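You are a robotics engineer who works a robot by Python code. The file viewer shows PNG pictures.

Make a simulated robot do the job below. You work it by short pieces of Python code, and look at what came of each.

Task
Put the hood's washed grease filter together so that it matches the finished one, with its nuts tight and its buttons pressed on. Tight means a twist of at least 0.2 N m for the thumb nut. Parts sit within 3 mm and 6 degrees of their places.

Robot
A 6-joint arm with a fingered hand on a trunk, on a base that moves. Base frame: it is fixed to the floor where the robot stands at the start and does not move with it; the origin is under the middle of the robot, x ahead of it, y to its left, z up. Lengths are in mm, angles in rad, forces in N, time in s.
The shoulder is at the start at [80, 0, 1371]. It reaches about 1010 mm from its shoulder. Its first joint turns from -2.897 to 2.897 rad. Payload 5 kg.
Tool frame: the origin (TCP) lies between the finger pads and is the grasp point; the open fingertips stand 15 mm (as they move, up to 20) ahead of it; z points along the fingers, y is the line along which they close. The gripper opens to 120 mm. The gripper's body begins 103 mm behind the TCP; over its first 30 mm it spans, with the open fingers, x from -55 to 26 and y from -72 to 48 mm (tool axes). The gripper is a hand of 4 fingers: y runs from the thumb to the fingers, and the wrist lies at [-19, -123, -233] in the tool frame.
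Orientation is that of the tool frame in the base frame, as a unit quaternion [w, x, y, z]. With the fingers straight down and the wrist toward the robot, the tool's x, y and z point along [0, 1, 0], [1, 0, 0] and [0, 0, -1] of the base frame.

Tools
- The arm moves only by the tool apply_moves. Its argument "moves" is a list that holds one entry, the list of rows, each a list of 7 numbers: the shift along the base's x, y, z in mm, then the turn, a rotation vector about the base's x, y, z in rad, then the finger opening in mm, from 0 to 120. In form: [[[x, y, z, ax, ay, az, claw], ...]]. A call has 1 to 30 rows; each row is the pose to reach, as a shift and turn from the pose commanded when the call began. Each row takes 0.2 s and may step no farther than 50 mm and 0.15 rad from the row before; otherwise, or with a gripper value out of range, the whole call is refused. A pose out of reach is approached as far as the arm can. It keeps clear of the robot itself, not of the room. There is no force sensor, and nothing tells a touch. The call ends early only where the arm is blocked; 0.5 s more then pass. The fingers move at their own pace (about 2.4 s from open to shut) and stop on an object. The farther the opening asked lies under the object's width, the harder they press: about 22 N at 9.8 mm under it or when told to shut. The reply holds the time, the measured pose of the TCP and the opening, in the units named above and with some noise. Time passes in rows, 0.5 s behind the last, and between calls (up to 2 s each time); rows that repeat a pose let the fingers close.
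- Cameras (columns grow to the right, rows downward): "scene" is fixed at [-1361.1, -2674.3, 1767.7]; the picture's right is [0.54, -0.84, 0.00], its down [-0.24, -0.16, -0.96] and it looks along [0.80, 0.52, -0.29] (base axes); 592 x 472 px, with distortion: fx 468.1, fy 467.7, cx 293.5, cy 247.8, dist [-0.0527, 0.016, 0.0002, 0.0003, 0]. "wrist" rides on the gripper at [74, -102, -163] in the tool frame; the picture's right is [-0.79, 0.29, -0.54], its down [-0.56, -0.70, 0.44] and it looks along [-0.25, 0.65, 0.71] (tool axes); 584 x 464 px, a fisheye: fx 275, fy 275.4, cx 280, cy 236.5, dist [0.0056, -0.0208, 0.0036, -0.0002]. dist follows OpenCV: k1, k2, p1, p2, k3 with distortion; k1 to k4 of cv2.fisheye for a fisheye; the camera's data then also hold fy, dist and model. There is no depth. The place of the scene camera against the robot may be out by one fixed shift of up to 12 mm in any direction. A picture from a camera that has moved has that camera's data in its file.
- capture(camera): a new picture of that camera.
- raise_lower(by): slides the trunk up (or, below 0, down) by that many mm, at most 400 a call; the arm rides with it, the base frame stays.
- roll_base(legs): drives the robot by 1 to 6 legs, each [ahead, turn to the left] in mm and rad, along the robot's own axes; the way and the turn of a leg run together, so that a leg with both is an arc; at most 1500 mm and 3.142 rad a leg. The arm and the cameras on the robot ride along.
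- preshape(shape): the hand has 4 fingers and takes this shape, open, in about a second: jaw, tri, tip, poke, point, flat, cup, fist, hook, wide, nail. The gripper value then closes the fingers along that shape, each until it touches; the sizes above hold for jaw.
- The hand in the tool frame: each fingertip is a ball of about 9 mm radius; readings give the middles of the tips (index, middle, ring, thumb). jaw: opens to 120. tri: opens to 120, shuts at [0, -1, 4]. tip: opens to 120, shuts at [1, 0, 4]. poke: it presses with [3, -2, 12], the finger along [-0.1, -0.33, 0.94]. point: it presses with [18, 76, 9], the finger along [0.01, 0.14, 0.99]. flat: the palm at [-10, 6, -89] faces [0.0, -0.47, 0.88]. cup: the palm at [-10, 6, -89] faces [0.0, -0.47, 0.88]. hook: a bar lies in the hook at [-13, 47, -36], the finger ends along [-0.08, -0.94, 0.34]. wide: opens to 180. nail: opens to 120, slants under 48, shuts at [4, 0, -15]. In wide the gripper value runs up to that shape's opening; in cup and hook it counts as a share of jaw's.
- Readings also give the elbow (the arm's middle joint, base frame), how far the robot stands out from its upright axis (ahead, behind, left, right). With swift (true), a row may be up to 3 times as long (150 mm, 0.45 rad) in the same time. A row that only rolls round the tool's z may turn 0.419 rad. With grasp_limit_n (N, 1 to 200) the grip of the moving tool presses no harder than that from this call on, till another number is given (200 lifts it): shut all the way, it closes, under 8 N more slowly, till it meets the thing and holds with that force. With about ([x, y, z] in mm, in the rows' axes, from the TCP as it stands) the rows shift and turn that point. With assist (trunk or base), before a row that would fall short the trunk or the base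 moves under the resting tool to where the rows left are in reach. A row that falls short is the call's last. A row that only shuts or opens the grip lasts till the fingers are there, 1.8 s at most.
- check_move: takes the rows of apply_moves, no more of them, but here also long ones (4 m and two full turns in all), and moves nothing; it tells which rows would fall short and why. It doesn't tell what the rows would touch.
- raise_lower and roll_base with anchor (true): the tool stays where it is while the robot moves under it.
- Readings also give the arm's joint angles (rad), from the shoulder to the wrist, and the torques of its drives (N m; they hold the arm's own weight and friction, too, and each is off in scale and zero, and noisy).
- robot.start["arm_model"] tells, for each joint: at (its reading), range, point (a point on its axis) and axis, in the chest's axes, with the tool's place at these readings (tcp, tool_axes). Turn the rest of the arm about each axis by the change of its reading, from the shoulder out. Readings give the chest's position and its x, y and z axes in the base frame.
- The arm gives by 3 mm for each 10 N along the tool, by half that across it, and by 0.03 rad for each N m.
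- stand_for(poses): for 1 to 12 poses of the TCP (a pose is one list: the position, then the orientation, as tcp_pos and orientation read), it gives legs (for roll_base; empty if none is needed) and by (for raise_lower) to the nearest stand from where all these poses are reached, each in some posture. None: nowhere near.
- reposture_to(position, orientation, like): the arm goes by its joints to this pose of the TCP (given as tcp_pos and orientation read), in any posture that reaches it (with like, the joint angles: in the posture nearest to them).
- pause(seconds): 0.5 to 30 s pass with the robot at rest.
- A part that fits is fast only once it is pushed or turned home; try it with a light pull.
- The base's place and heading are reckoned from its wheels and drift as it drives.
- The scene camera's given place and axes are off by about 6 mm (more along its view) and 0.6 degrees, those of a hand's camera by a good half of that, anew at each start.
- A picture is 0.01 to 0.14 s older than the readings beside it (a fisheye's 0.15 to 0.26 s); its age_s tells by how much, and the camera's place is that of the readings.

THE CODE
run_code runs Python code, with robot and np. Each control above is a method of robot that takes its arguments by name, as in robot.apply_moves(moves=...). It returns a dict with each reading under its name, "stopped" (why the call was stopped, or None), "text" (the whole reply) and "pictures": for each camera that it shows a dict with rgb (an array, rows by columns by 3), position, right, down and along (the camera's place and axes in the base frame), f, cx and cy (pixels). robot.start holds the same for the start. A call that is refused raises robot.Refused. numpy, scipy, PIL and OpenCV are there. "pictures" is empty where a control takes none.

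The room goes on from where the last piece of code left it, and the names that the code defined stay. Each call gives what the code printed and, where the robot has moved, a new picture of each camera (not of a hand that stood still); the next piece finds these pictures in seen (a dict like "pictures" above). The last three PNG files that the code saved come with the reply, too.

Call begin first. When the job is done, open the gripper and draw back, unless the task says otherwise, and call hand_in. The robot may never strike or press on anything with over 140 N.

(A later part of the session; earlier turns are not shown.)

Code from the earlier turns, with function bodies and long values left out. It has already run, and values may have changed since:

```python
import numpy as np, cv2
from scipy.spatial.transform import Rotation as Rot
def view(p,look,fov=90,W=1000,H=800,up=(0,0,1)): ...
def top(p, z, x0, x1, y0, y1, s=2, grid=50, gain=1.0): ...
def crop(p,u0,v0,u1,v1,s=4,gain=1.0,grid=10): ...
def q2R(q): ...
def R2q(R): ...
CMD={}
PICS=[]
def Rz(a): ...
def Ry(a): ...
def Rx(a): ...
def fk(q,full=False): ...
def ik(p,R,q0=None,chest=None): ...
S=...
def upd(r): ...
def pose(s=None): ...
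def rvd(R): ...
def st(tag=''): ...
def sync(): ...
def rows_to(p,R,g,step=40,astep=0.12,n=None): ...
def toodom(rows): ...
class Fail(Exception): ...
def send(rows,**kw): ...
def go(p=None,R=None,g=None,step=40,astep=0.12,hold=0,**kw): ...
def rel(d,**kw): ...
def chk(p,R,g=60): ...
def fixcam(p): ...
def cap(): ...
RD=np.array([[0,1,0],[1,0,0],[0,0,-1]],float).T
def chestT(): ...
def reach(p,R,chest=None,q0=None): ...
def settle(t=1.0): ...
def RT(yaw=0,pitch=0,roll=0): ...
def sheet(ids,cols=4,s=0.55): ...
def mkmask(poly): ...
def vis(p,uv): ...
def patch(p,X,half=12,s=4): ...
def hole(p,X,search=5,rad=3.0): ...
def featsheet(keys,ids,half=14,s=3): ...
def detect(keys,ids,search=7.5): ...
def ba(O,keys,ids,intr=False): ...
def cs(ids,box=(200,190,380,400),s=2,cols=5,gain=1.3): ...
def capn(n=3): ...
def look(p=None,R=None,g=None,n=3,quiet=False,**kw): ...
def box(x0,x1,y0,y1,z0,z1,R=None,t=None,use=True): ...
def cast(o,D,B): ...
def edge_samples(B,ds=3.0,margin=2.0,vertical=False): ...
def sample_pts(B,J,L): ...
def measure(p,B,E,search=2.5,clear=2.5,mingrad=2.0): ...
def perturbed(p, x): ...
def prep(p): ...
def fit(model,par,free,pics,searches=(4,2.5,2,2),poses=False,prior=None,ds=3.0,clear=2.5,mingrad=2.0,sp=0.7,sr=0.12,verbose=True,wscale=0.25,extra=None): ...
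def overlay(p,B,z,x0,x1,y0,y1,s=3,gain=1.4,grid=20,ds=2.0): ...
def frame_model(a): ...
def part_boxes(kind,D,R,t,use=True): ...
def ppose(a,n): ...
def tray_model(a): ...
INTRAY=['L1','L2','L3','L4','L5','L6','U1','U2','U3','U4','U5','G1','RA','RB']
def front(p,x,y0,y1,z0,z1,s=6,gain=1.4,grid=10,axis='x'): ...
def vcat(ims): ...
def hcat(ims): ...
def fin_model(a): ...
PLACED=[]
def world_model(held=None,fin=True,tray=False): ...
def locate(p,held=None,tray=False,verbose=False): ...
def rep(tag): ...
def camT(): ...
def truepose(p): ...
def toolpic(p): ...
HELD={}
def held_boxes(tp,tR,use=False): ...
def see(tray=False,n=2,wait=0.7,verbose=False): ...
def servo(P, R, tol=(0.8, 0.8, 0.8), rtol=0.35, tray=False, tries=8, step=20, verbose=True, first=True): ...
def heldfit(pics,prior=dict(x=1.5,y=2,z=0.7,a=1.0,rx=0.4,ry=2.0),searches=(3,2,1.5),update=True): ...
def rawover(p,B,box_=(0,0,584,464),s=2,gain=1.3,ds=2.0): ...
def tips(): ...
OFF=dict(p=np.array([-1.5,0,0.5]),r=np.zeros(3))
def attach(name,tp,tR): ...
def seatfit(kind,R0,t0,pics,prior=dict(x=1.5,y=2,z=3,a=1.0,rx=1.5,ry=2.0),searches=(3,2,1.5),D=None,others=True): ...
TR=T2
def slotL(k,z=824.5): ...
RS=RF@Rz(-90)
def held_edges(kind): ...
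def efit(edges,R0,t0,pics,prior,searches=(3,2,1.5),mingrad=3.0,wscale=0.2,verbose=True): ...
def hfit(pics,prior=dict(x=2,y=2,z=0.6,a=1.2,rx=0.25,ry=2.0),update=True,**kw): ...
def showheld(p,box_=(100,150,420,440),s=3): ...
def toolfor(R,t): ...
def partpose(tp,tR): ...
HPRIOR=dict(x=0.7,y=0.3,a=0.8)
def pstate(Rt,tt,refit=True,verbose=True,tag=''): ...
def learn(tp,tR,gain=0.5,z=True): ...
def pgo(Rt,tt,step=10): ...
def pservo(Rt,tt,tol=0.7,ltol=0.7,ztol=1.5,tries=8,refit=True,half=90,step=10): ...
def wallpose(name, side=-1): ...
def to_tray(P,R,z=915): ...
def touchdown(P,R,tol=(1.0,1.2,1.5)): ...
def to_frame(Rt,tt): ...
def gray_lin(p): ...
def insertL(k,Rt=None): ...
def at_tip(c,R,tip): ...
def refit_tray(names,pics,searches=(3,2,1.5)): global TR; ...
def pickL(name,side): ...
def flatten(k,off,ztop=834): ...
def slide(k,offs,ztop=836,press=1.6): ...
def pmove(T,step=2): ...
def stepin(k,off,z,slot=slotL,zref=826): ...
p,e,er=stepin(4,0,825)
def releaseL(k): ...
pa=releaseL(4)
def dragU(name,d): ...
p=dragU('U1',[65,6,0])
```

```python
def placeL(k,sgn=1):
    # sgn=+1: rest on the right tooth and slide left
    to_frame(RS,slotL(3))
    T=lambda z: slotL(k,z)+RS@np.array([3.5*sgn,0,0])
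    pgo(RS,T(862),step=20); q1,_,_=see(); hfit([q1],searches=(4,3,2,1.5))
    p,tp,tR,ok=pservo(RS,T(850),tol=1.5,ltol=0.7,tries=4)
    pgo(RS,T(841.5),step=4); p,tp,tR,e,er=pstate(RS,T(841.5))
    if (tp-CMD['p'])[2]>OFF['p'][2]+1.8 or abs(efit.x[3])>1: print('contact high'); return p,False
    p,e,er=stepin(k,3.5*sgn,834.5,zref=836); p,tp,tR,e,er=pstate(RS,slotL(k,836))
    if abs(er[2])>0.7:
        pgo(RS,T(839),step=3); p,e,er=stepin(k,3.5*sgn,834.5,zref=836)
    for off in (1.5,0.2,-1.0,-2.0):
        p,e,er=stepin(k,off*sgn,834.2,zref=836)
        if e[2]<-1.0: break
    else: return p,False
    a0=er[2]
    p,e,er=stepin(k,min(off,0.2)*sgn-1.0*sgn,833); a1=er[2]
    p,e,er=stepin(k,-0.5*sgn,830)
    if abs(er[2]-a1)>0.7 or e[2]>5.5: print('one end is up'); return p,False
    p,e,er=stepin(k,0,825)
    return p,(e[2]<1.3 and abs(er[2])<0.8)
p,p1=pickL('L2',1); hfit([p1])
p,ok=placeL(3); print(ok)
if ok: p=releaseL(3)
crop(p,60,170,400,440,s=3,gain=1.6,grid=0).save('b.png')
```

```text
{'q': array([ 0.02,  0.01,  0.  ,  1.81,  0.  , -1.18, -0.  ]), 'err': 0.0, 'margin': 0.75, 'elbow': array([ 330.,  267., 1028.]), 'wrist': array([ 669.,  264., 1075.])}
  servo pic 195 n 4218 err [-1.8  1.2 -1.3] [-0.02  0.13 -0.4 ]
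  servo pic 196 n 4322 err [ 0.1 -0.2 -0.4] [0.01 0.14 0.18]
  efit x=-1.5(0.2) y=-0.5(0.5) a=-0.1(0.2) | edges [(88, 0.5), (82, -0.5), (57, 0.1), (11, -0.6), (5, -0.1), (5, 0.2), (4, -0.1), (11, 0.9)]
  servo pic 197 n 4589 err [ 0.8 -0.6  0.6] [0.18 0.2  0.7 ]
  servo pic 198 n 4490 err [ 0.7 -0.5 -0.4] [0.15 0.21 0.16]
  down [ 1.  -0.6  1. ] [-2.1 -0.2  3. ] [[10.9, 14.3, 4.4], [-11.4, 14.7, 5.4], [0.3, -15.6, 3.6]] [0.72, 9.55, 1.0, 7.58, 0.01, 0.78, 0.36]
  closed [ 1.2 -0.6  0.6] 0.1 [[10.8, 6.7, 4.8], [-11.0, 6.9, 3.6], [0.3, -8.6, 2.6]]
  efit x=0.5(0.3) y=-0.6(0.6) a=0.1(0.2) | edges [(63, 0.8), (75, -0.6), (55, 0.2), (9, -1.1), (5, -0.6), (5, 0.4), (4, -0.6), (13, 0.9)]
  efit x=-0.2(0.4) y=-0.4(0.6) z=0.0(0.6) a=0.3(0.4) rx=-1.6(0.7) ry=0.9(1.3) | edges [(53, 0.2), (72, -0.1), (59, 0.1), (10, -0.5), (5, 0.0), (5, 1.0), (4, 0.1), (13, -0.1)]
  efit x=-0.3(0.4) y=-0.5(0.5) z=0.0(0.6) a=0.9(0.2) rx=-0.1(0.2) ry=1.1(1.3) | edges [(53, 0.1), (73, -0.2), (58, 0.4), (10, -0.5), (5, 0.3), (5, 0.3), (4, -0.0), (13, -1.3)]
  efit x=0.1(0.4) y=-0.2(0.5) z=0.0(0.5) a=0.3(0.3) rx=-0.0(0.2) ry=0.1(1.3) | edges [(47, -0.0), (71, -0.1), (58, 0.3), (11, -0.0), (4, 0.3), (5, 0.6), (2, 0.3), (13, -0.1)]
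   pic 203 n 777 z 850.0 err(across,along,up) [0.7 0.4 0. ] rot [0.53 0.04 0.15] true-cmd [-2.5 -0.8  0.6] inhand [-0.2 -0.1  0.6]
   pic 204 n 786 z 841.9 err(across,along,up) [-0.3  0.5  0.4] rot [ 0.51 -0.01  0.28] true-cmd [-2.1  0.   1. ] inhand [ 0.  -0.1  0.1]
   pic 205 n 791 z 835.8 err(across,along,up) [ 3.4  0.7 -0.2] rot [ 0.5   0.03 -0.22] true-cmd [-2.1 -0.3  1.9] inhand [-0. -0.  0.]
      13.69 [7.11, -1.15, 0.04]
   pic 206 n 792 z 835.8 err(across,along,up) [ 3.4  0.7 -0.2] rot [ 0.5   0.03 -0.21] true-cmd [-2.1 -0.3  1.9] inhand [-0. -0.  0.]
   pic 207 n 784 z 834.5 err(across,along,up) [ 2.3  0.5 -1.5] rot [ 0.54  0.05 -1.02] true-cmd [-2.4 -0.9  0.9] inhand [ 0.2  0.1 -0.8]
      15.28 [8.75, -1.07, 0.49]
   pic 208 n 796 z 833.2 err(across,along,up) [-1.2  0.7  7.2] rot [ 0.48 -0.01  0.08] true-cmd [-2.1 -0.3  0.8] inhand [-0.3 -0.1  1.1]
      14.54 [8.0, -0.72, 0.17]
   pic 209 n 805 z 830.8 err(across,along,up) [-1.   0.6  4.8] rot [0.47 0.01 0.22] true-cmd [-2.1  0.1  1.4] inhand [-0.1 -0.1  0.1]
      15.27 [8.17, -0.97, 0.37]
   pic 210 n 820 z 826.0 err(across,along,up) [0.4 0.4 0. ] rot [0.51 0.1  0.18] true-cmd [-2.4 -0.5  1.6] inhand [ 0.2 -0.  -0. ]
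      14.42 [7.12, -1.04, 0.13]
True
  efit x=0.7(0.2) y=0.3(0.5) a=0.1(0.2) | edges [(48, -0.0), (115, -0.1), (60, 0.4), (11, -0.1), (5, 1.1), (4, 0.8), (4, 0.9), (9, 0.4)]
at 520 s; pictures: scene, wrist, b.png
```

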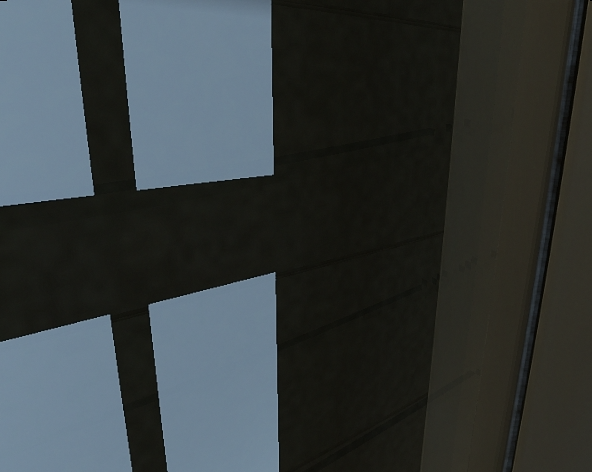

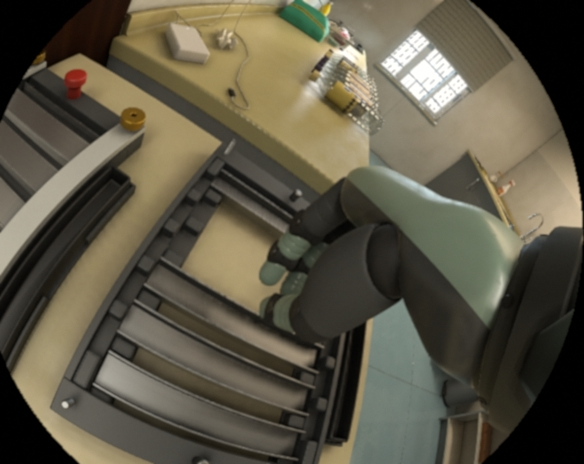

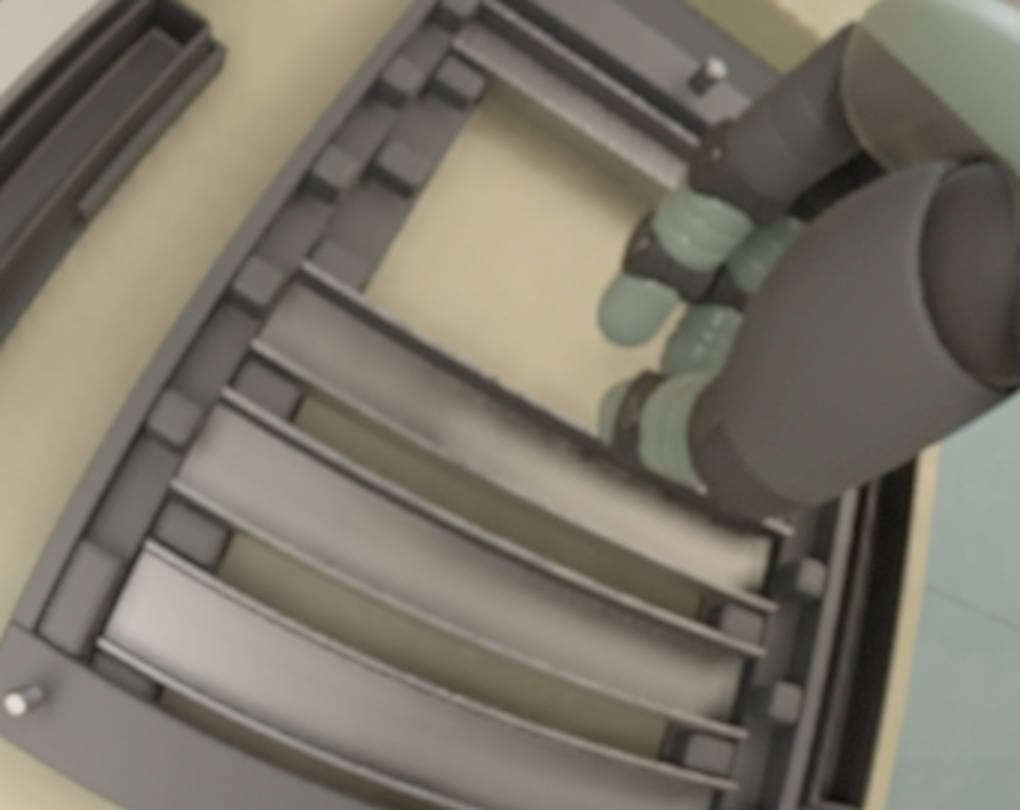

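```python
TR['L1x']=731.0
p,p1=pickL('L1',1); hfit([p1])
p,ok=placeL(2); print(ok)
if ok: p=releaseL(2)
crop(p,60,170,400,440,s=3,gain=1.6,grid=0).save('b.png')
```

```text
{'q': array([ 0.06, -0.1 ,  0.  ,  1.94,  0.02, -1.19, -0.04]), 'err': 0.0, 'margin': 0.63, 'elbow': array([ 285.,  267., 1024.]), 'wrist': array([ 623.,  251., 1075.])}
  servo pic 212 n 3823 err [ 0.6  0.3 -0.2] [-0.12 -0.07  0.08]
  efit x=0.7(0.3) y=-0.7(0.5) a=0.0(0.3) | edges [(8, 1.0), (78, -0.4), (56, 0.3), (11, -0.5), (5, -0.2), (4, 1.2), (4, -0.1), (10, 0.6)]
  servo pic 213 n 3558 err [0.1 0.2 0.6] [-0.08 -0.02  0.14]
  down [0.8 0.2 1.2] [-1.4  0.1  3.9] [[11.1, 13.2, 5.2], [-10.5, 13.2, 4.8], [-0.3, -15.4, 3.9]] [0.99, 7.53, 0.04, 6.66, -0.18, 0.55, 0.45]
  closed [0.2 0.4 0.7] 0.0 [[10.7, 6.9, 5.1], [-11.8, 6.8, 5.1], [0.1, -8.9, 3.0]]
  efit x=-0.2(0.3) y=0.1(0.5) a=-1.5(0.3) | edges [(4, 0.9), (76, -0.5), (60, 0.3), (10, -0.5), (5, -0.0), (3, 1.3), (4, 0.0), (12, 0.3)]
  efit x=-0.1(0.5) y=-0.1(0.5) z=-0.2(0.6) a=1.3(0.4) rx=0.7(0.7) ry=1.1(1.4) | edges [(7, -0.0), (69, -0.2), (54, 0.3), (10, -0.6), (5, 0.0), (5, 0.2), (4, -0.2), (13, 0.2)]
  efit x=0.0(0.5) y=-0.0(0.4) z=-0.3(0.5) a=1.1(0.3) rx=0.0(0.2) ry=0.9(1.4) | edges [(7, 0.0), (68, -0.1), (55, 0.3), (10, -0.7), (5, -0.2), (5, 0.4), (4, -0.2), (13, 0.8)]
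  efit x=-0.1(1.7) y=-1.7(0.6) z=0.1(0.6) a=0.0(1.1) rx=-0.0(0.2) ry=-0.1(2.0) | edges [None, (6, 0.6), None, (11, 0.0), (5, 1.3), (3, 0.2), (2, -0.5), (13, -1.2)]
   pic 218 n 617 z 849.5 err(across,along,up) [-0.2  0.7 -0.5] rot [ 0.21  0.02 -0.18] true-cmd [-1.5  0.2  0.3] inhand [-0. -0. -0.]
   pic 219 n 615 z 849.4 err(across,along,up) [ 0.6  0.  -0.6] rot [ 0.2  -0.01 -0.15] true-cmd [-1.8 -0.4 -0. ] inhand [ 0. -0.  0.]
   pic 220 n 643 z 841.6 err(across,along,up) [ 0.6 -0.3  0.1] rot [0.2  0.07 0.04] true-cmd [-2.3 -0.8  0.4] inhand [0.1 0.  0.2]
   pic 221 n 635 z 835.1 err(across,along,up) [ 3.6 -1.  -0.9] rot [0.2  0.04 0.02] true-cmd [-2.9 -0.3  0.9] inhand [ 0.  0. -0.]
      16.56 [7.74, -0.93, 0.42]
   pic 222 n 634 z 835.2 err(across,along,up) [ 3.6 -1.  -0.8] rot [0.2  0.03 0.02] true-cmd [-2.9 -0.3  0.9] inhand [-0.  0. -0.]
   pic 223 n 648 z 834.8 err(across,along,up) [ 1.5 -0.5 -1.2] rot [0.2  0.05 0.09] true-cmd [-2.4 -0.2  0.9] inhand [-0.   0.   0.1]
      16.78 [8.42, -0.99, 0.48]
   pic 224 n 652 z 833.7 err(across,along,up) [-0.9  0.2  7.7] rot [ 0.19  0.08 -0.09] true-cmd [-1.8 -0.5  1. ] inhand [-0.4  0.  -0.2]
      17.38 [8.42, -1.02, 0.4]
   pic 225 n 651 z 830.6 err(across,along,up) [-0.1 -0.3  4.6] rot [0.22 0.07 0.14] true-cmd [-2.2 -0.2  0.8] inhand [0.3 0.  0.3]
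      18.07 [8.5, -1.07, 0.49]
   pic 226 n 658 z 826.2 err(across,along,up) [ 0.5 -0.1  0.2] rot [0.23 0.06 0.61] true-cmd [-2.  -0.4  1.5] inhand [0.3 0.  0.4]
      17.17 [7.53, -1.0, 0.39]
True
  efit x=0.9(0.5) y=0.5(0.7) a=0.1(0.4) | edges [(18, -0.9), None, (11, -0.1), (6, 0.9), (5, 0.9), (5, -0.5), (4, 0.3), (11, 0.6)]
at 560 s; pictures: scene, wrist, b.png
```

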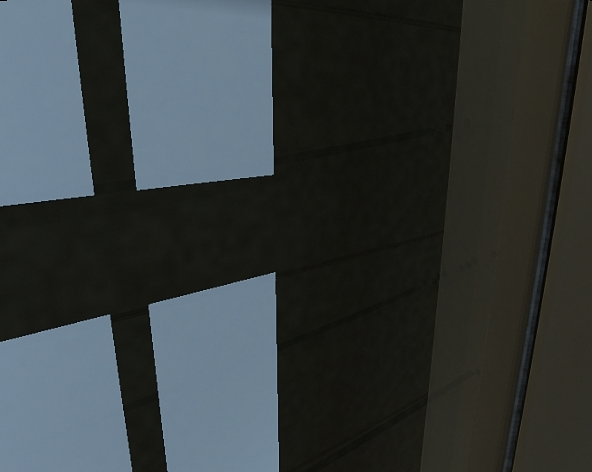

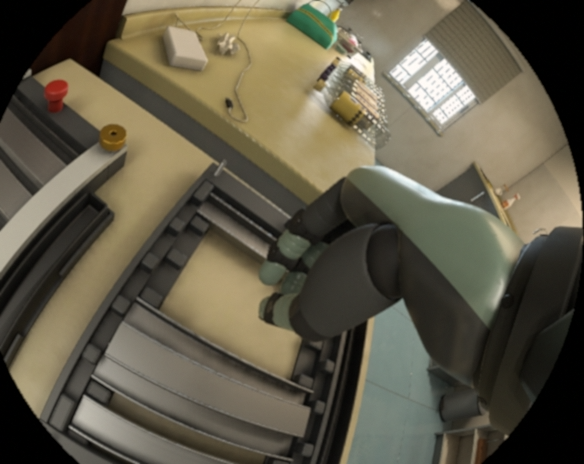

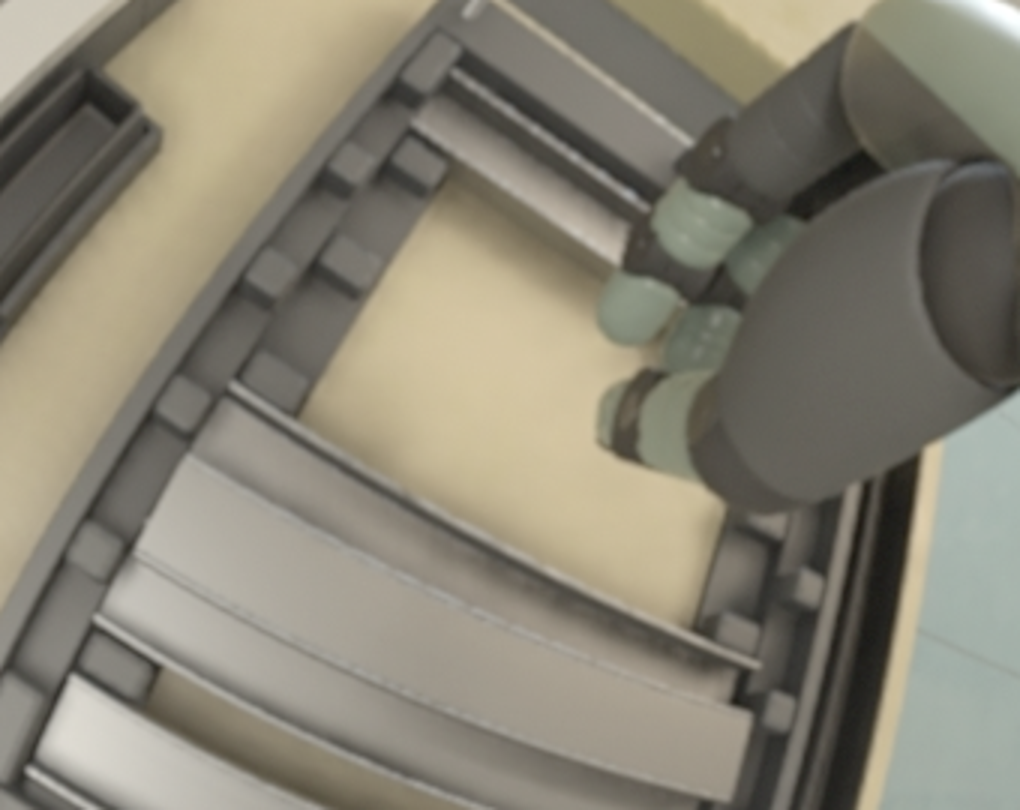

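```python
PLACED.pop()
print([PICS[i]['S']['fingertips'] for i in (215,216,217)])
sheet([215,216,217],cols=3,s=0.8).save('c.png')
pa=p
go([700,-40,905],RT(-45)); pc,_,_=see()
go([800,-90,905],RT(0)); pd,_,_=see()
hcat([top(q,840,600,840,-120,80,s=3.4,grid=20,gain=1.3) for q in (pa,pd)]).save('a.png')
crop(pc,0,150,330,464,s=3,gain=1.3,grid=0).save('b.png')
```

```text
[[[10.7, 6.9, 5.1], [-11.8, 6.8, 5.1], [-32.9, -4.3, -77.4], [0.1, -8.9, 3.0]], [[11.0, 7.3, 4.2], [-10.4, 6.1, 5.4], [-32.9, -4.3, -77.4], [0.1, -8.9, 3.0]], [[11.2, 4.9, 3.6], [-11.2, 4.2, 3.3], [-32.9, -4.3, -77.4], [-0.5, -4.6, 1.8]]]
at 565 s; pictures: scene, wrist, c.png, a.png, b.png
```

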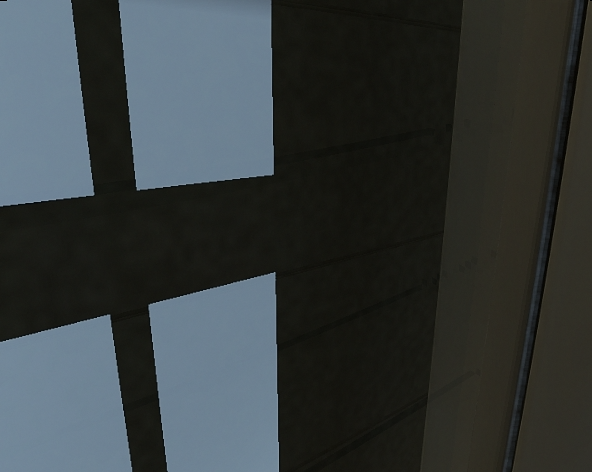

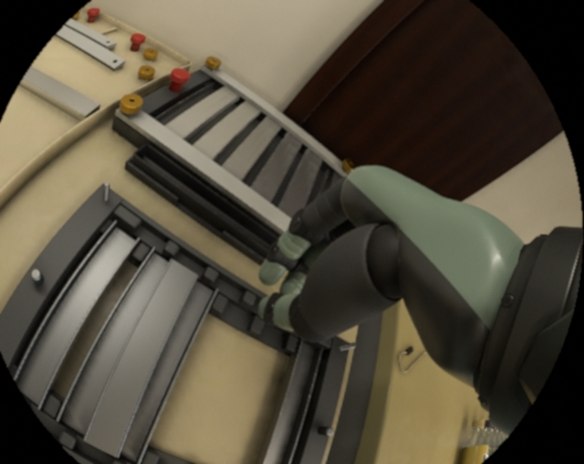

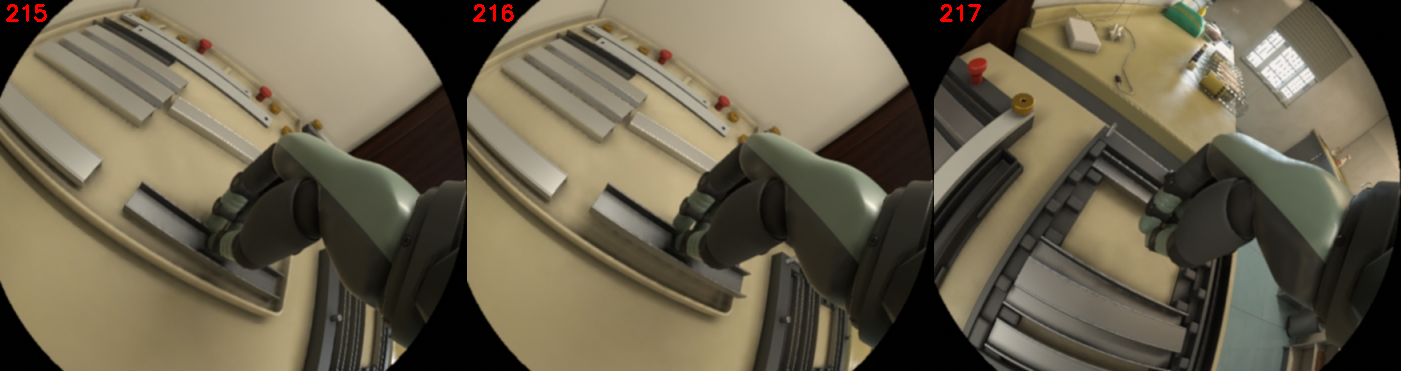

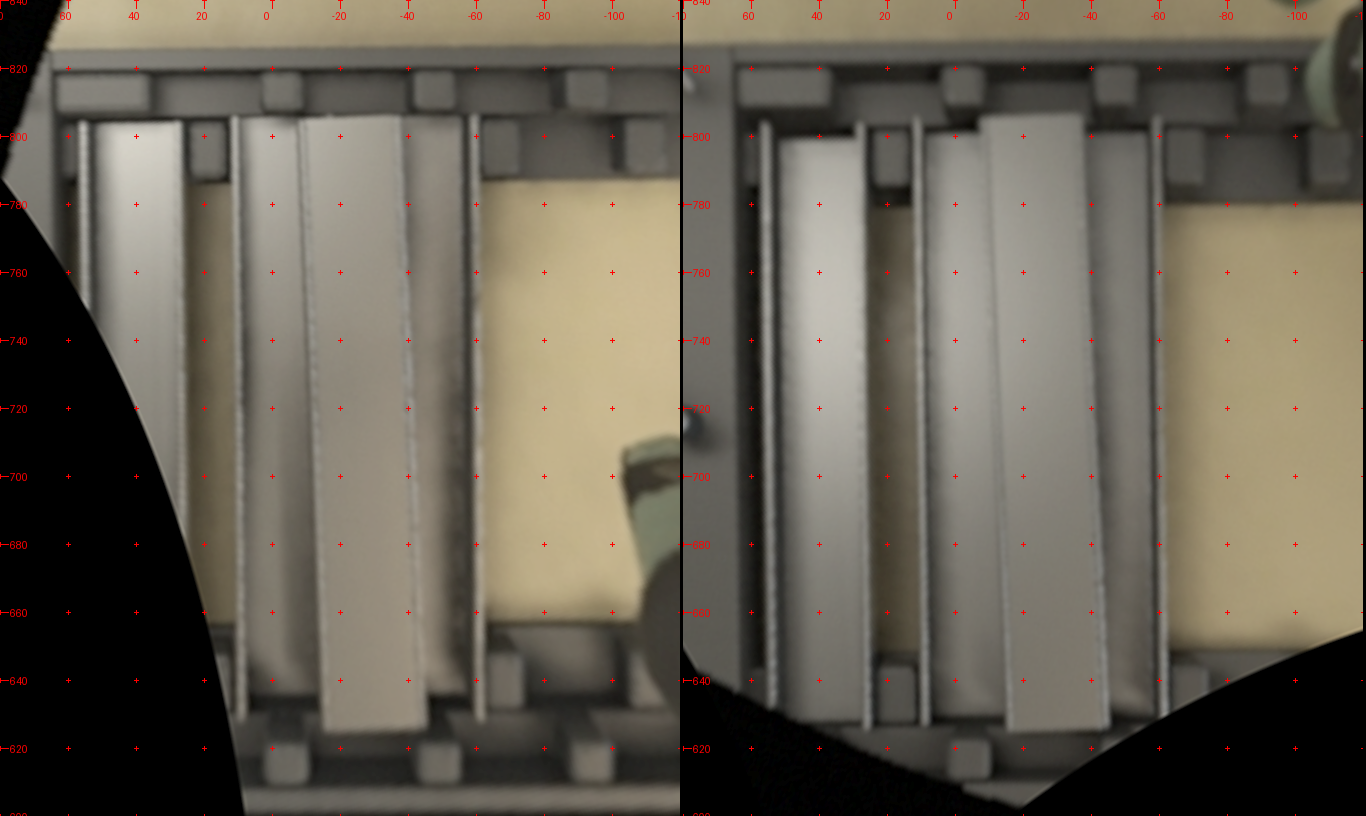

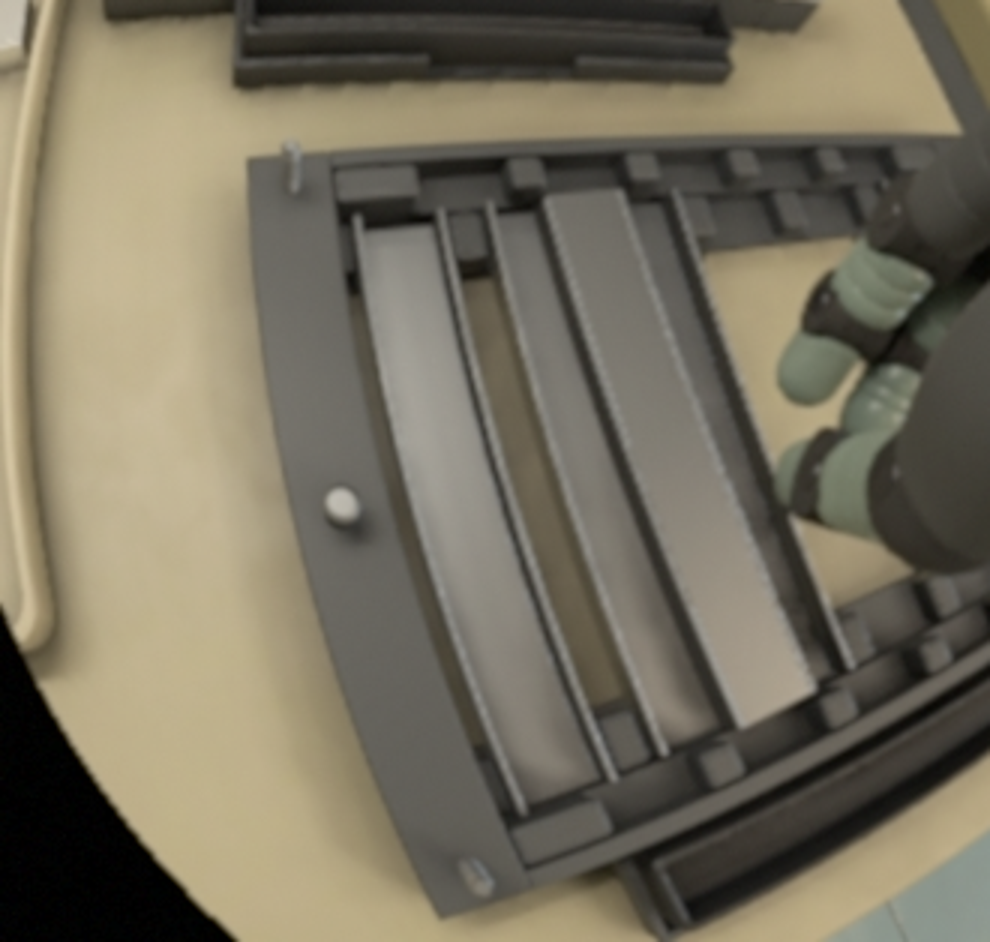

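```python
def inv_edges():
    w,l,h=15.1,90.0,12.0
    return [((-w,-l+2,h),(-w,l-2,h),None,1.0),((w,-l+2,h),(w,l-2,h),None,1.0),((-w+2,l,h),(w-2,l,h),None,1.0),((-w+2,-l,h),(w-2,-l,h),None,1.0)]
Ri,ti=efit(inv_edges(),Rz(-88),np.array([716,-26.5,828]),[pa,pc,pd],dict(x=2,y=2,z=1,a=1,rx=0.5,ry=1)); print(ti,rvd(Ri))
src=open('/workdir/h8.py').read()
src=src.replace("    if kind=='U':\n        w,l,h=15.1,103.3,12.0","    if kind in'UI':\n        w,l,h=15.1,(103.3 if kind=='U' else 90.0),12.0")
open('/workdir/h8.py','w').write(src); exec(src)
src=open('/workdir/h6.py').read()
src=src.replace("elif kind=='U':\n        w,l,h,th=D['Uw']/2,D['Ul']/2,","elif kind in'UI':\n        w,l,h,th=D['Uw']/2,(D['Ul']/2 if kind=='U' else 90.0),")
open('/workdir/h6.py','w').write(src); exec(src)
PLACED.append(('I',Ri,ti))
R=RT(rvd(Ri)[2],-3); P=np.r_[ti[:2],842.3]+Rz(rvd(Ri)[2])@np.array([0.0,0,0])
go(g=33,hold=1); go([716,-26,905],R)
p,tp,tR=servo(P+[0,0,14],R,tol=(1.5,0.8,1.5),rtol=0.6); print(tips(),S['finger_gap'])
crop(p,120,170,400,420,s=4,gain=1.4,grid=0).save('b.png')
```

```text
efit x=-0.2(0.2) y=-0.2(0.2) z=0.8(0.2) a=0.7(0.1) rx=0.2(0.2) ry=-0.8(0.6) | edges [(338, 0.1), (333, -0.0), (51, 0.1), (51, -0.1)]
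[715.752 -26.351 828.831] [ -0.493  -0.825 -87.332]
  servo pic 230 n 948 err [-0.6 -0.7  0.6] [ 0.26 -0.04  0.09]
[[10.8, 24.8, 3.6], [-11.4, 25.6, 4.6], [0.1, -27.4, 3.1]] 33.4
at 571 s; pictures: scene, wrist, b.png
```

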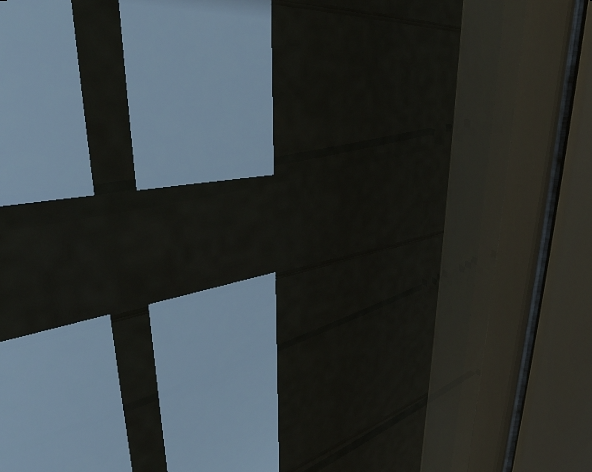

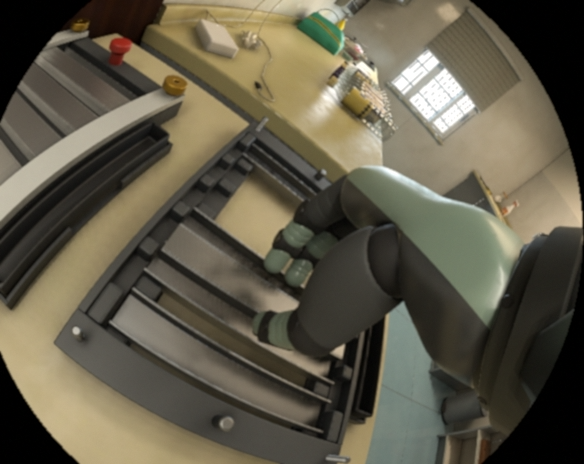

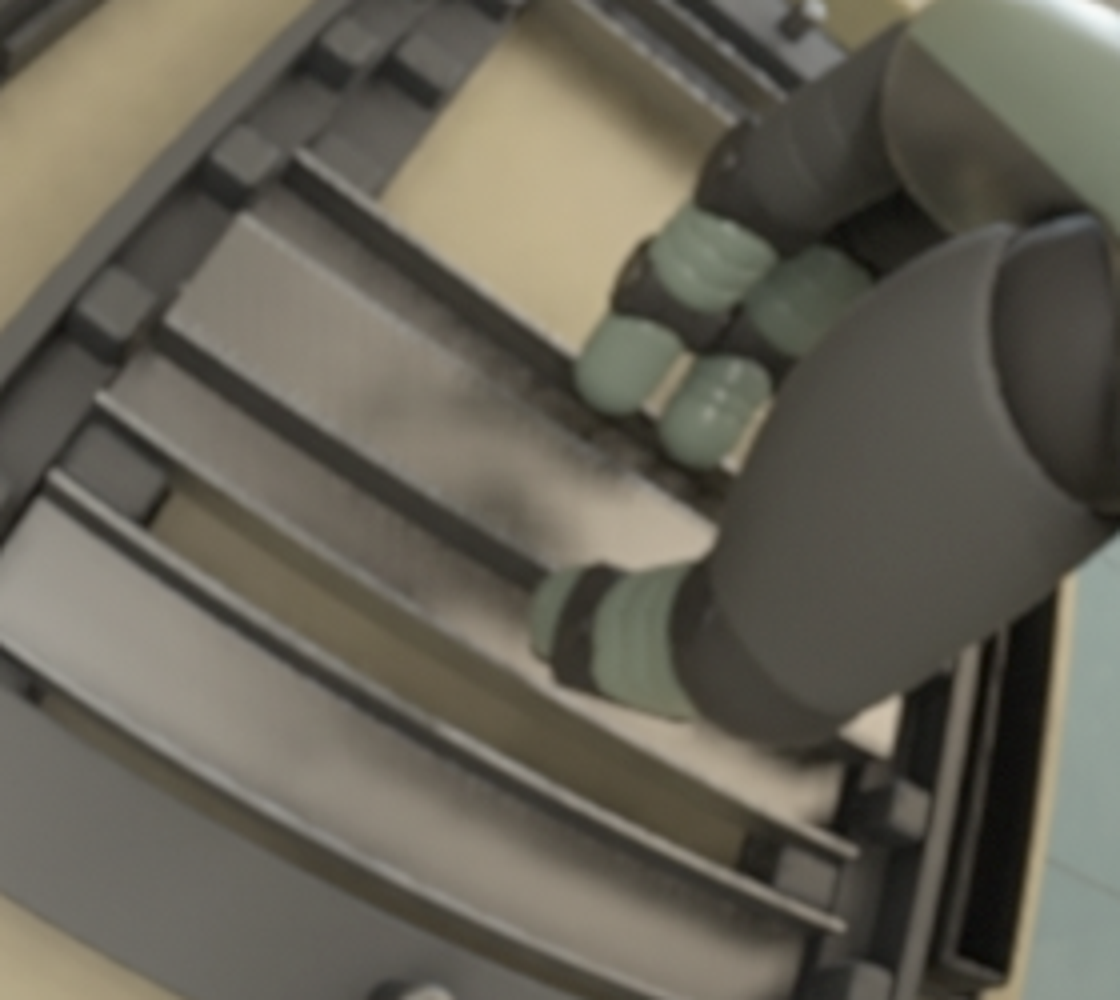

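```python
go(g=30.3,hold=2); print(tips(),S['finger_gap'])
c=(np.mean([tips()[0][1],tips()[1][1]])-9+tips()[2][1]+10)/2; print(c)
P=np.r_[ti[:2],842.3]-R@np.array([0,c,0])*[1,1,0]
p,tp,tR=servo(P+[0,0,8],R,tol=(1.5,0.5,1.5),rtol=0.6)
for dz in (4,1,-1):
    go(P+[0,0,dz]-OFF['p'],step=2); p,tp,tR=see(); print(dz,(tp-P).round(1),(tp-CMD['p']).round(1),tips(),S['joint torques'])
crop(p,120,170,400,420,s=4,gain=1.4,grid=0).save('b.png')
```

```text
[[10.8, 23.4, 4.1], [-10.8, 23.9, 4.3], [0.4, -24.6, 2.7]] 31.6
0.02499999999999858
  servo pic 231 n 950 err [0.1 0.  0.7] [ 0.24 -0.01  0.09]
4 [-0.1  0.6  3.7] [-2.2  0.   0.8] [[10.8, 23.4, 4.1], [-10.8, 23.9, 4.3], [0.4, -24.6, 2.7]] [0.25, 12.99, 1.21, 7.13, -1.07, 0.24, 0.36]
1 [0.2 0.4 2.1] [-1.9 -0.2  2.1] [[10.8, 23.4, 4.1], [-10.7, 24.3, 5.4], [0.3, -24.6, 4.0]] [0.93, 13.26, 0.34, 7.81, -1.02, 0.37, 0.61]
-1 [0.1 0.8 1.6] [-2.   0.2  3.7] [[10.7, 23.4, 5.0], [-10.8, 23.3, 4.1], [0.5, -25.1, 2.7]] [1.3, 11.55, 0.62, 5.72, -0.49, -0.11, 0.24]
at 578 s; pictures: scene, wrist, b.png
```

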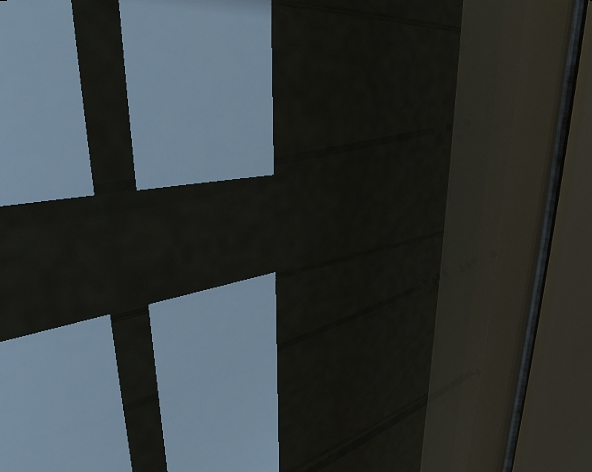

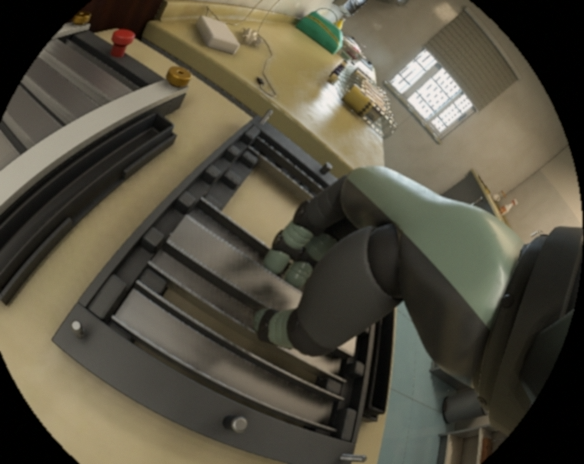

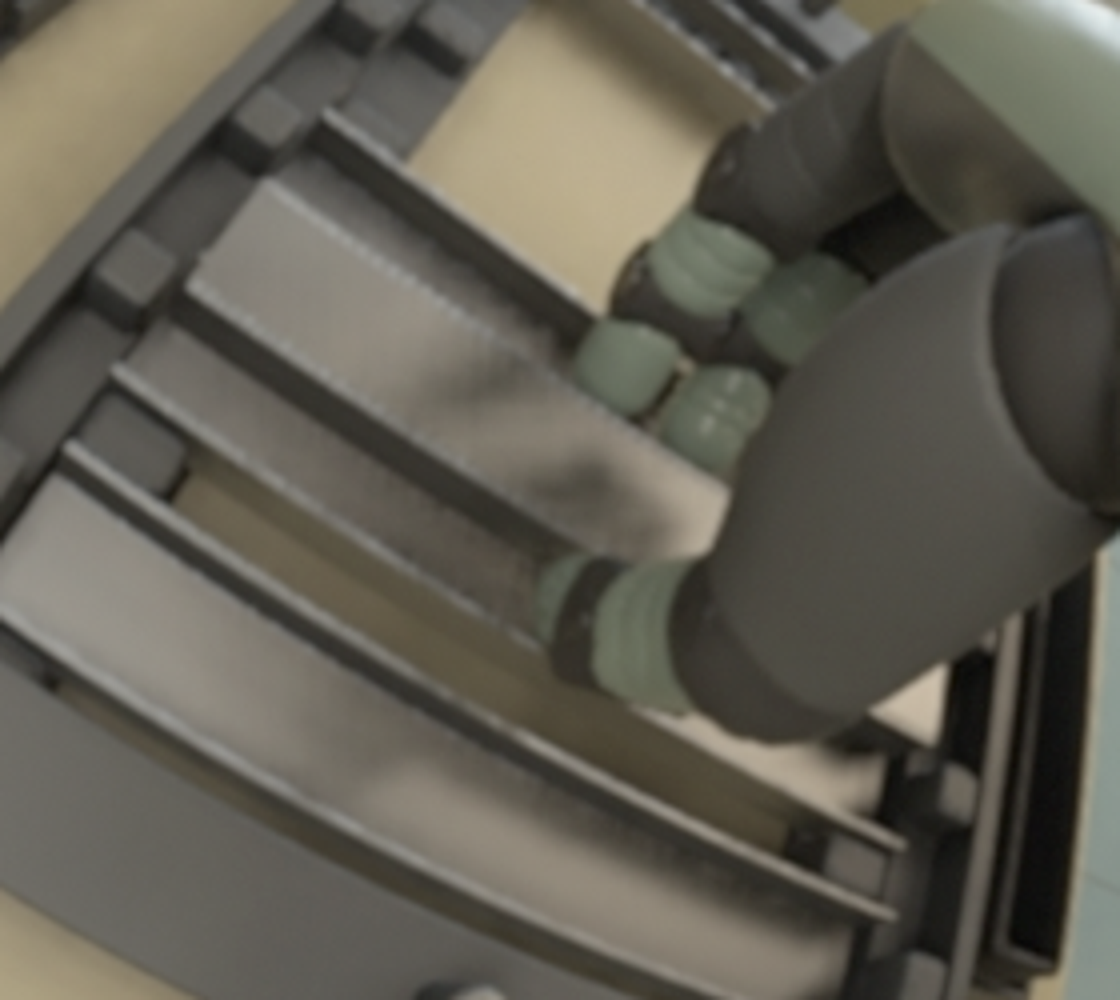

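```python
go(g=0,hold=3,grasp_limit_n=14); p,tp,tR=see(); print((tp-P).round(1),(tp-CMD['p']).round(1),S['finger_gap'],tips(),S['joint torques'])
PLACED.pop()
HELD.update(kind='I',name='I1',R=tR.T@Ri,t=tR.T@(ti-tp)); hfit([p],prior=dict(x=2,y=1,a=2))
rel([0,0,7],step=3); p1,tp1,tR1=see(); print(tp1,S['finger_gap'],tips()); hfit([p1],update=False,prior=dict(x=1,y=1,z=2,a=1.5,rx=1.5,ry=3))
hcat([showheld(q,(120,190,380,420),s=3) for q in (p,p1)]).save('a.png')
```

```text
[0.4 1.1 0.7] [-1.7  0.5  2.7] 26.6 [[11.5, 21.1, 5.0], [-12.6, 21.4, 3.5], [0.1, -23.2, 2.8]] [1.36, 11.6, 0.47, 6.36, -0.99, 0.17, 0.34]
  efit x=-2.0(0.2) y=0.1(0.2) a=-0.5(0.2) | edges [(59, 0.4), (64, -0.2), (40, -0.1), (17, 0.1), (13, -0.4), (1, -0.5), (2, 0.5)]
[716.081 -26.347 848.167] 26.4 [[11.5, 21.1, 5.0], [-12.6, 21.4, 3.5], [0.1, -23.2, 2.8]]
  efit x=-0.6(0.6) y=0.1(0.2) z=1.0(0.7) a=-0.2(0.4) rx=0.4(0.6) ry=0.3(0.8) | edges [(52, 0.4), (64, -0.1), (43, -0.1), (17, 0.0), (14, -0.0), (1, -1.2), (4, 0.9)]
at 581 s; pictures: scene, wrist, a.png
```

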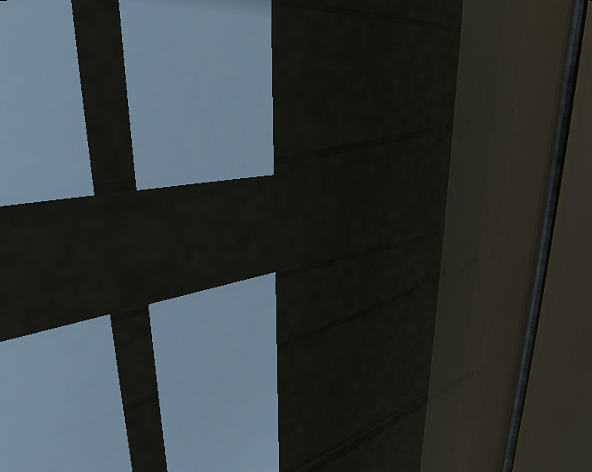

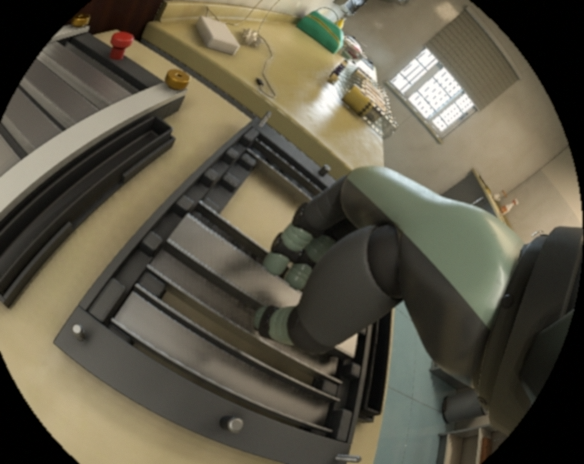

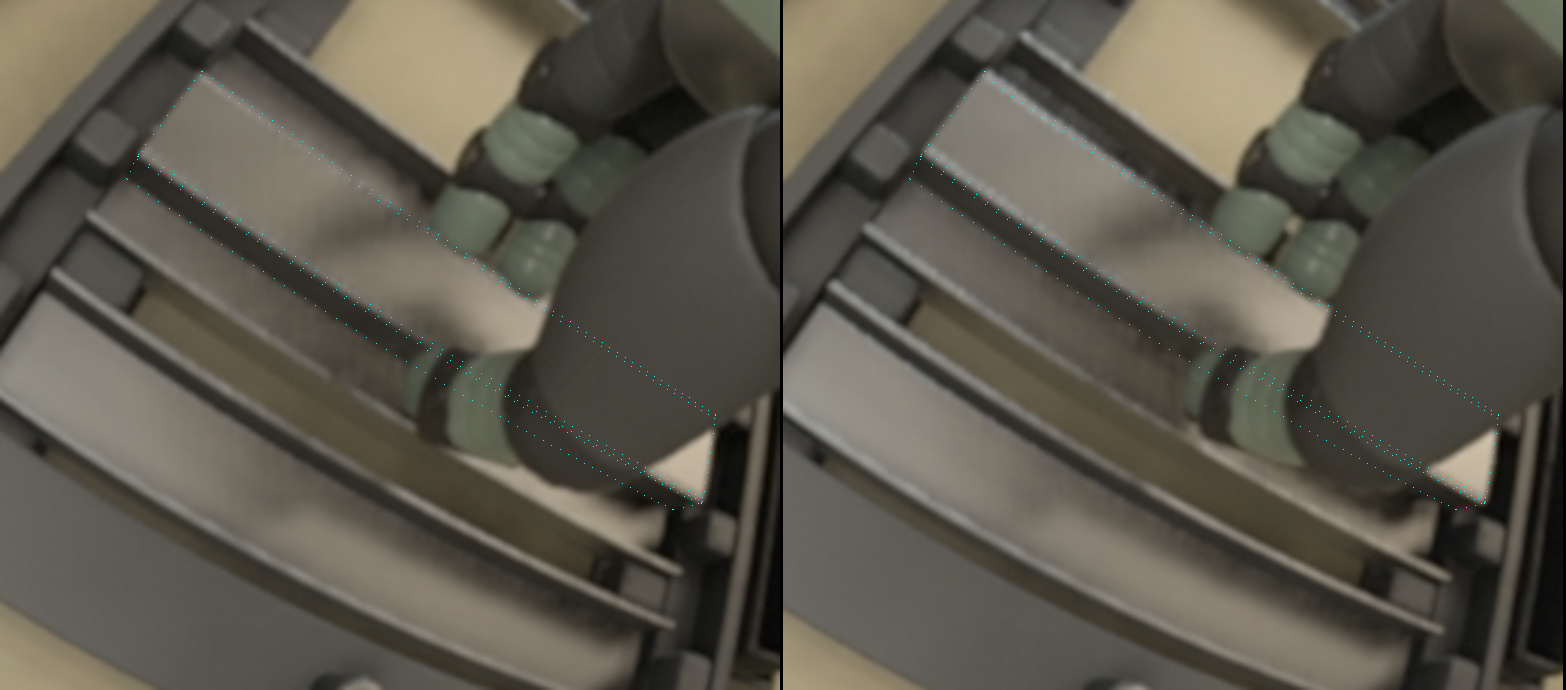

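```python
def path(wps,g=None,**kw):
    # wps: (p,R,step,astep); one call where it fits
    g=CMD['g'] if g is None else g; p0,R0=CMD['p'].copy(),CMD['R'].copy(); ps=[]; pp,RR=p0,R0
    for p,R,step,astep in wps:
        p=np.asarray(p,float); R=RR if R is None else R; rv=Rot.from_matrix(R@RR.T).as_rotvec()
        n=int(max(1,np.ceil(np.linalg.norm(p-pp)/step-1e-6),np.ceil(np.linalg.norm(rv)/astep-1e-6)))
        ps+=[(pp+(p-pp)*i/n,Rot.from_rotvec(rv*i/n).as_matrix()@RR) for i in range(1,n+1)]; pp,RR=p,R
    while ps:
        rows=[np.r_[p-CMD['p'],Rot.from_matrix(R@CMD['R'].T).as_rotvec(),g] for p,R in ps[:30]]; ps=ps[30:]
        r=send(rows,**kw)
    return r
def held_ok(minw):
    t=tips(); w=(t[0][1]+t[1][1])/2-t[2][1]
    if w<minw: print('LOST THE PART',t); raise Fail()
P,R=toolfor(np.eye(3),np.array([785,295,827.4]))
path([(CMD['p']*[1,1,0]+[0,0,893],None,15,0.1),([770,130,893],Rz(-45)@R,30,0.12),([P[0],P[1],893],R,30,0.12),(P+[0,0,8]-OFF['p'],R,15,0.1)])
held_ok(40); p,tp,tR=see(True); hfit([p],update=False,prior=dict(x=1,y=1,z=2,a=1.5,rx=1.5,ry=3)); print(tips())
go(CMD['p']+[0,0,P[2]-tp[2]],step=3); go(g=38,hold=2); HELD.clear()
rel([0,0,30],step=10); p,tp,tR=see(True)
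Ri,ti=efit(held_edges('I'),np.eye(3),np.array([785,295,827.4]),[p],dict(x=3,y=3,a=2),searches=(5,3,2,1.5)); print(ti,rvd(Ri))
```

```text
efit x=-0.2(0.7) y=-0.2(0.3) z=-0.8(0.9) a=0.6(0.5) rx=0.2(0.7) ry=0.4(1.1) | edges [(49, 0.3), (59, -0.0), (34, -0.0), (15, -0.0), (12, -0.0), (5, 0.1), (5, 0.7)]
[[11.5, 21.1, 5.0], [-11.4, 21.4, 4.3], [-0.6, -23.1, 3.7]]
  efit x=-1.4(0.2) y=1.7(0.3) a=0.1(0.2) | edges [(72, 0.5), (59, -0.1), (41, -0.3), (16, -0.1), (5, 0.7), (5, 0.2), (5, 0.7)]
[783.561 296.716 827.4  ] [0.    0.    0.095]
at 591 s; pictures: scene, wrist
```

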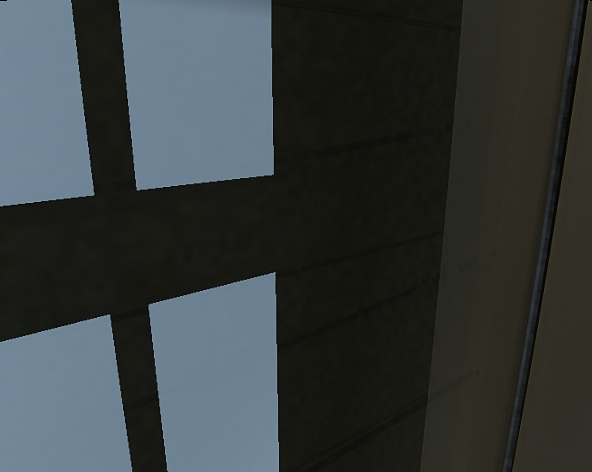

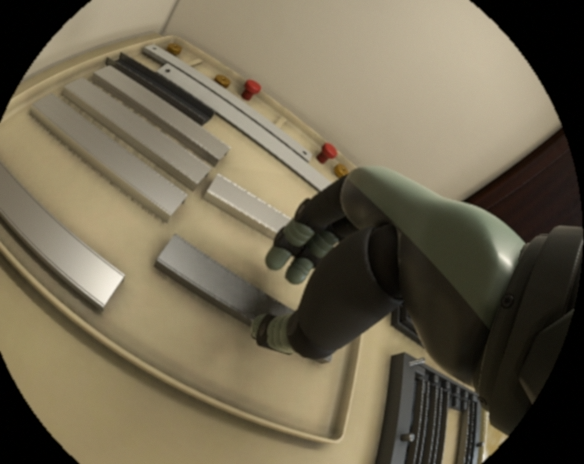

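```python
R=RT(0,-3); P=np.r_[ti[:2],842.0]
go(g=36,hold=1)
p,tp,tR=servo(P+[0,0,3],R,tol=(1.2,1.5,1.5),rtol=0.8,tray=True,step=10)
go(CMD['p']+[0,0,P[2]-tp[2]-0.3],step=2); go(g=0,hold=3,grasp_limit_n=14); p,tp,tR=see(True); print(tp,tips())
HELD.update(kind='I',name='I1',R=tR.T@Ri,t=tR.T@(ti-tp)); hfit([p],prior=dict(x=2,y=1,a=2))
Rr=Rx(-5.4); tr=np.array([783,225,827.4+90*np.sin(np.radians(5.4))])
P,R=toolfor(Rr,tr); print(P)
path([(CMD['p']+[0,0,22],None,8,0.1),(P+[0,0,14]-OFF['p'],R,20,0.1),(P+[0,0,2]-OFF['p'],R,4,0.1)])
p,tp,tR=see(True); held_ok(40); print(partpose(tp,tR)[1]-tr,tp-CMD['p'])
go(CMD['p']+[0,0,P[2]-tp[2]-0.5],step=2); p,tp,tR=see(True); print(partpose(tp,tR)[1]-tr,tp-CMD['p'])
go(g=40,hold=2); HELD.clear(); rel([0,0,35],step=10); pa,_,_=see(True)
go([820,130,900],RD); pb,_,_=see(True)
Ri,ti=efit(inv_edges(),Rr,tr,[pa,pb],dict(x=3,y=3,z=2,a=2,rx=1.5),searches=(5,3,2,1.5)); print(ti,rvd(Ri))
rawover(pb,part_boxes('I',TR,Ri,ti),(0,100,400,464),s=3).save('a.png')
```

```text
servo pic 239 n 3097 err [-0.8  1.6 -0.7] [-0.2   0.33 -0.33]
  servo pic 240 n 3164 err [0.  1.  0.3] [-0.2   0.34 -0.34]
[783.808 296.656 842.454] [[11.3, 20.6, 5.1], [-10.7, 21.0, 5.2], [0.4, -22.9, 2.6]]
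  efit x=-1.0(0.2) y=-0.1(0.3) a=-1.1(0.2) | edges [(60, 0.8), (63, -0.1), (39, -0.0), (15, -0.2), (13, 0.1), (5, 0.0), (5, 0.7)]
[784.254 226.431 850.855]
[ 0.001 -0.28   3.287] [-2.538  0.724  2.096]
[0.191 0.195 2.513] [-2.4    1.201  5.104]
  efit x=0.5(0.2) y=-1.0(0.3) z=1.6(0.6) a=1.2(0.2) rx=-0.5(0.6) | edges [(179, -0.0), (157, -0.1), (33, 0.0), (17, 0.2)]
[783.502 224.106 837.564] [-5.858  0.05   1.152]
at 608 s; pictures: scene, wrist, a.png
```

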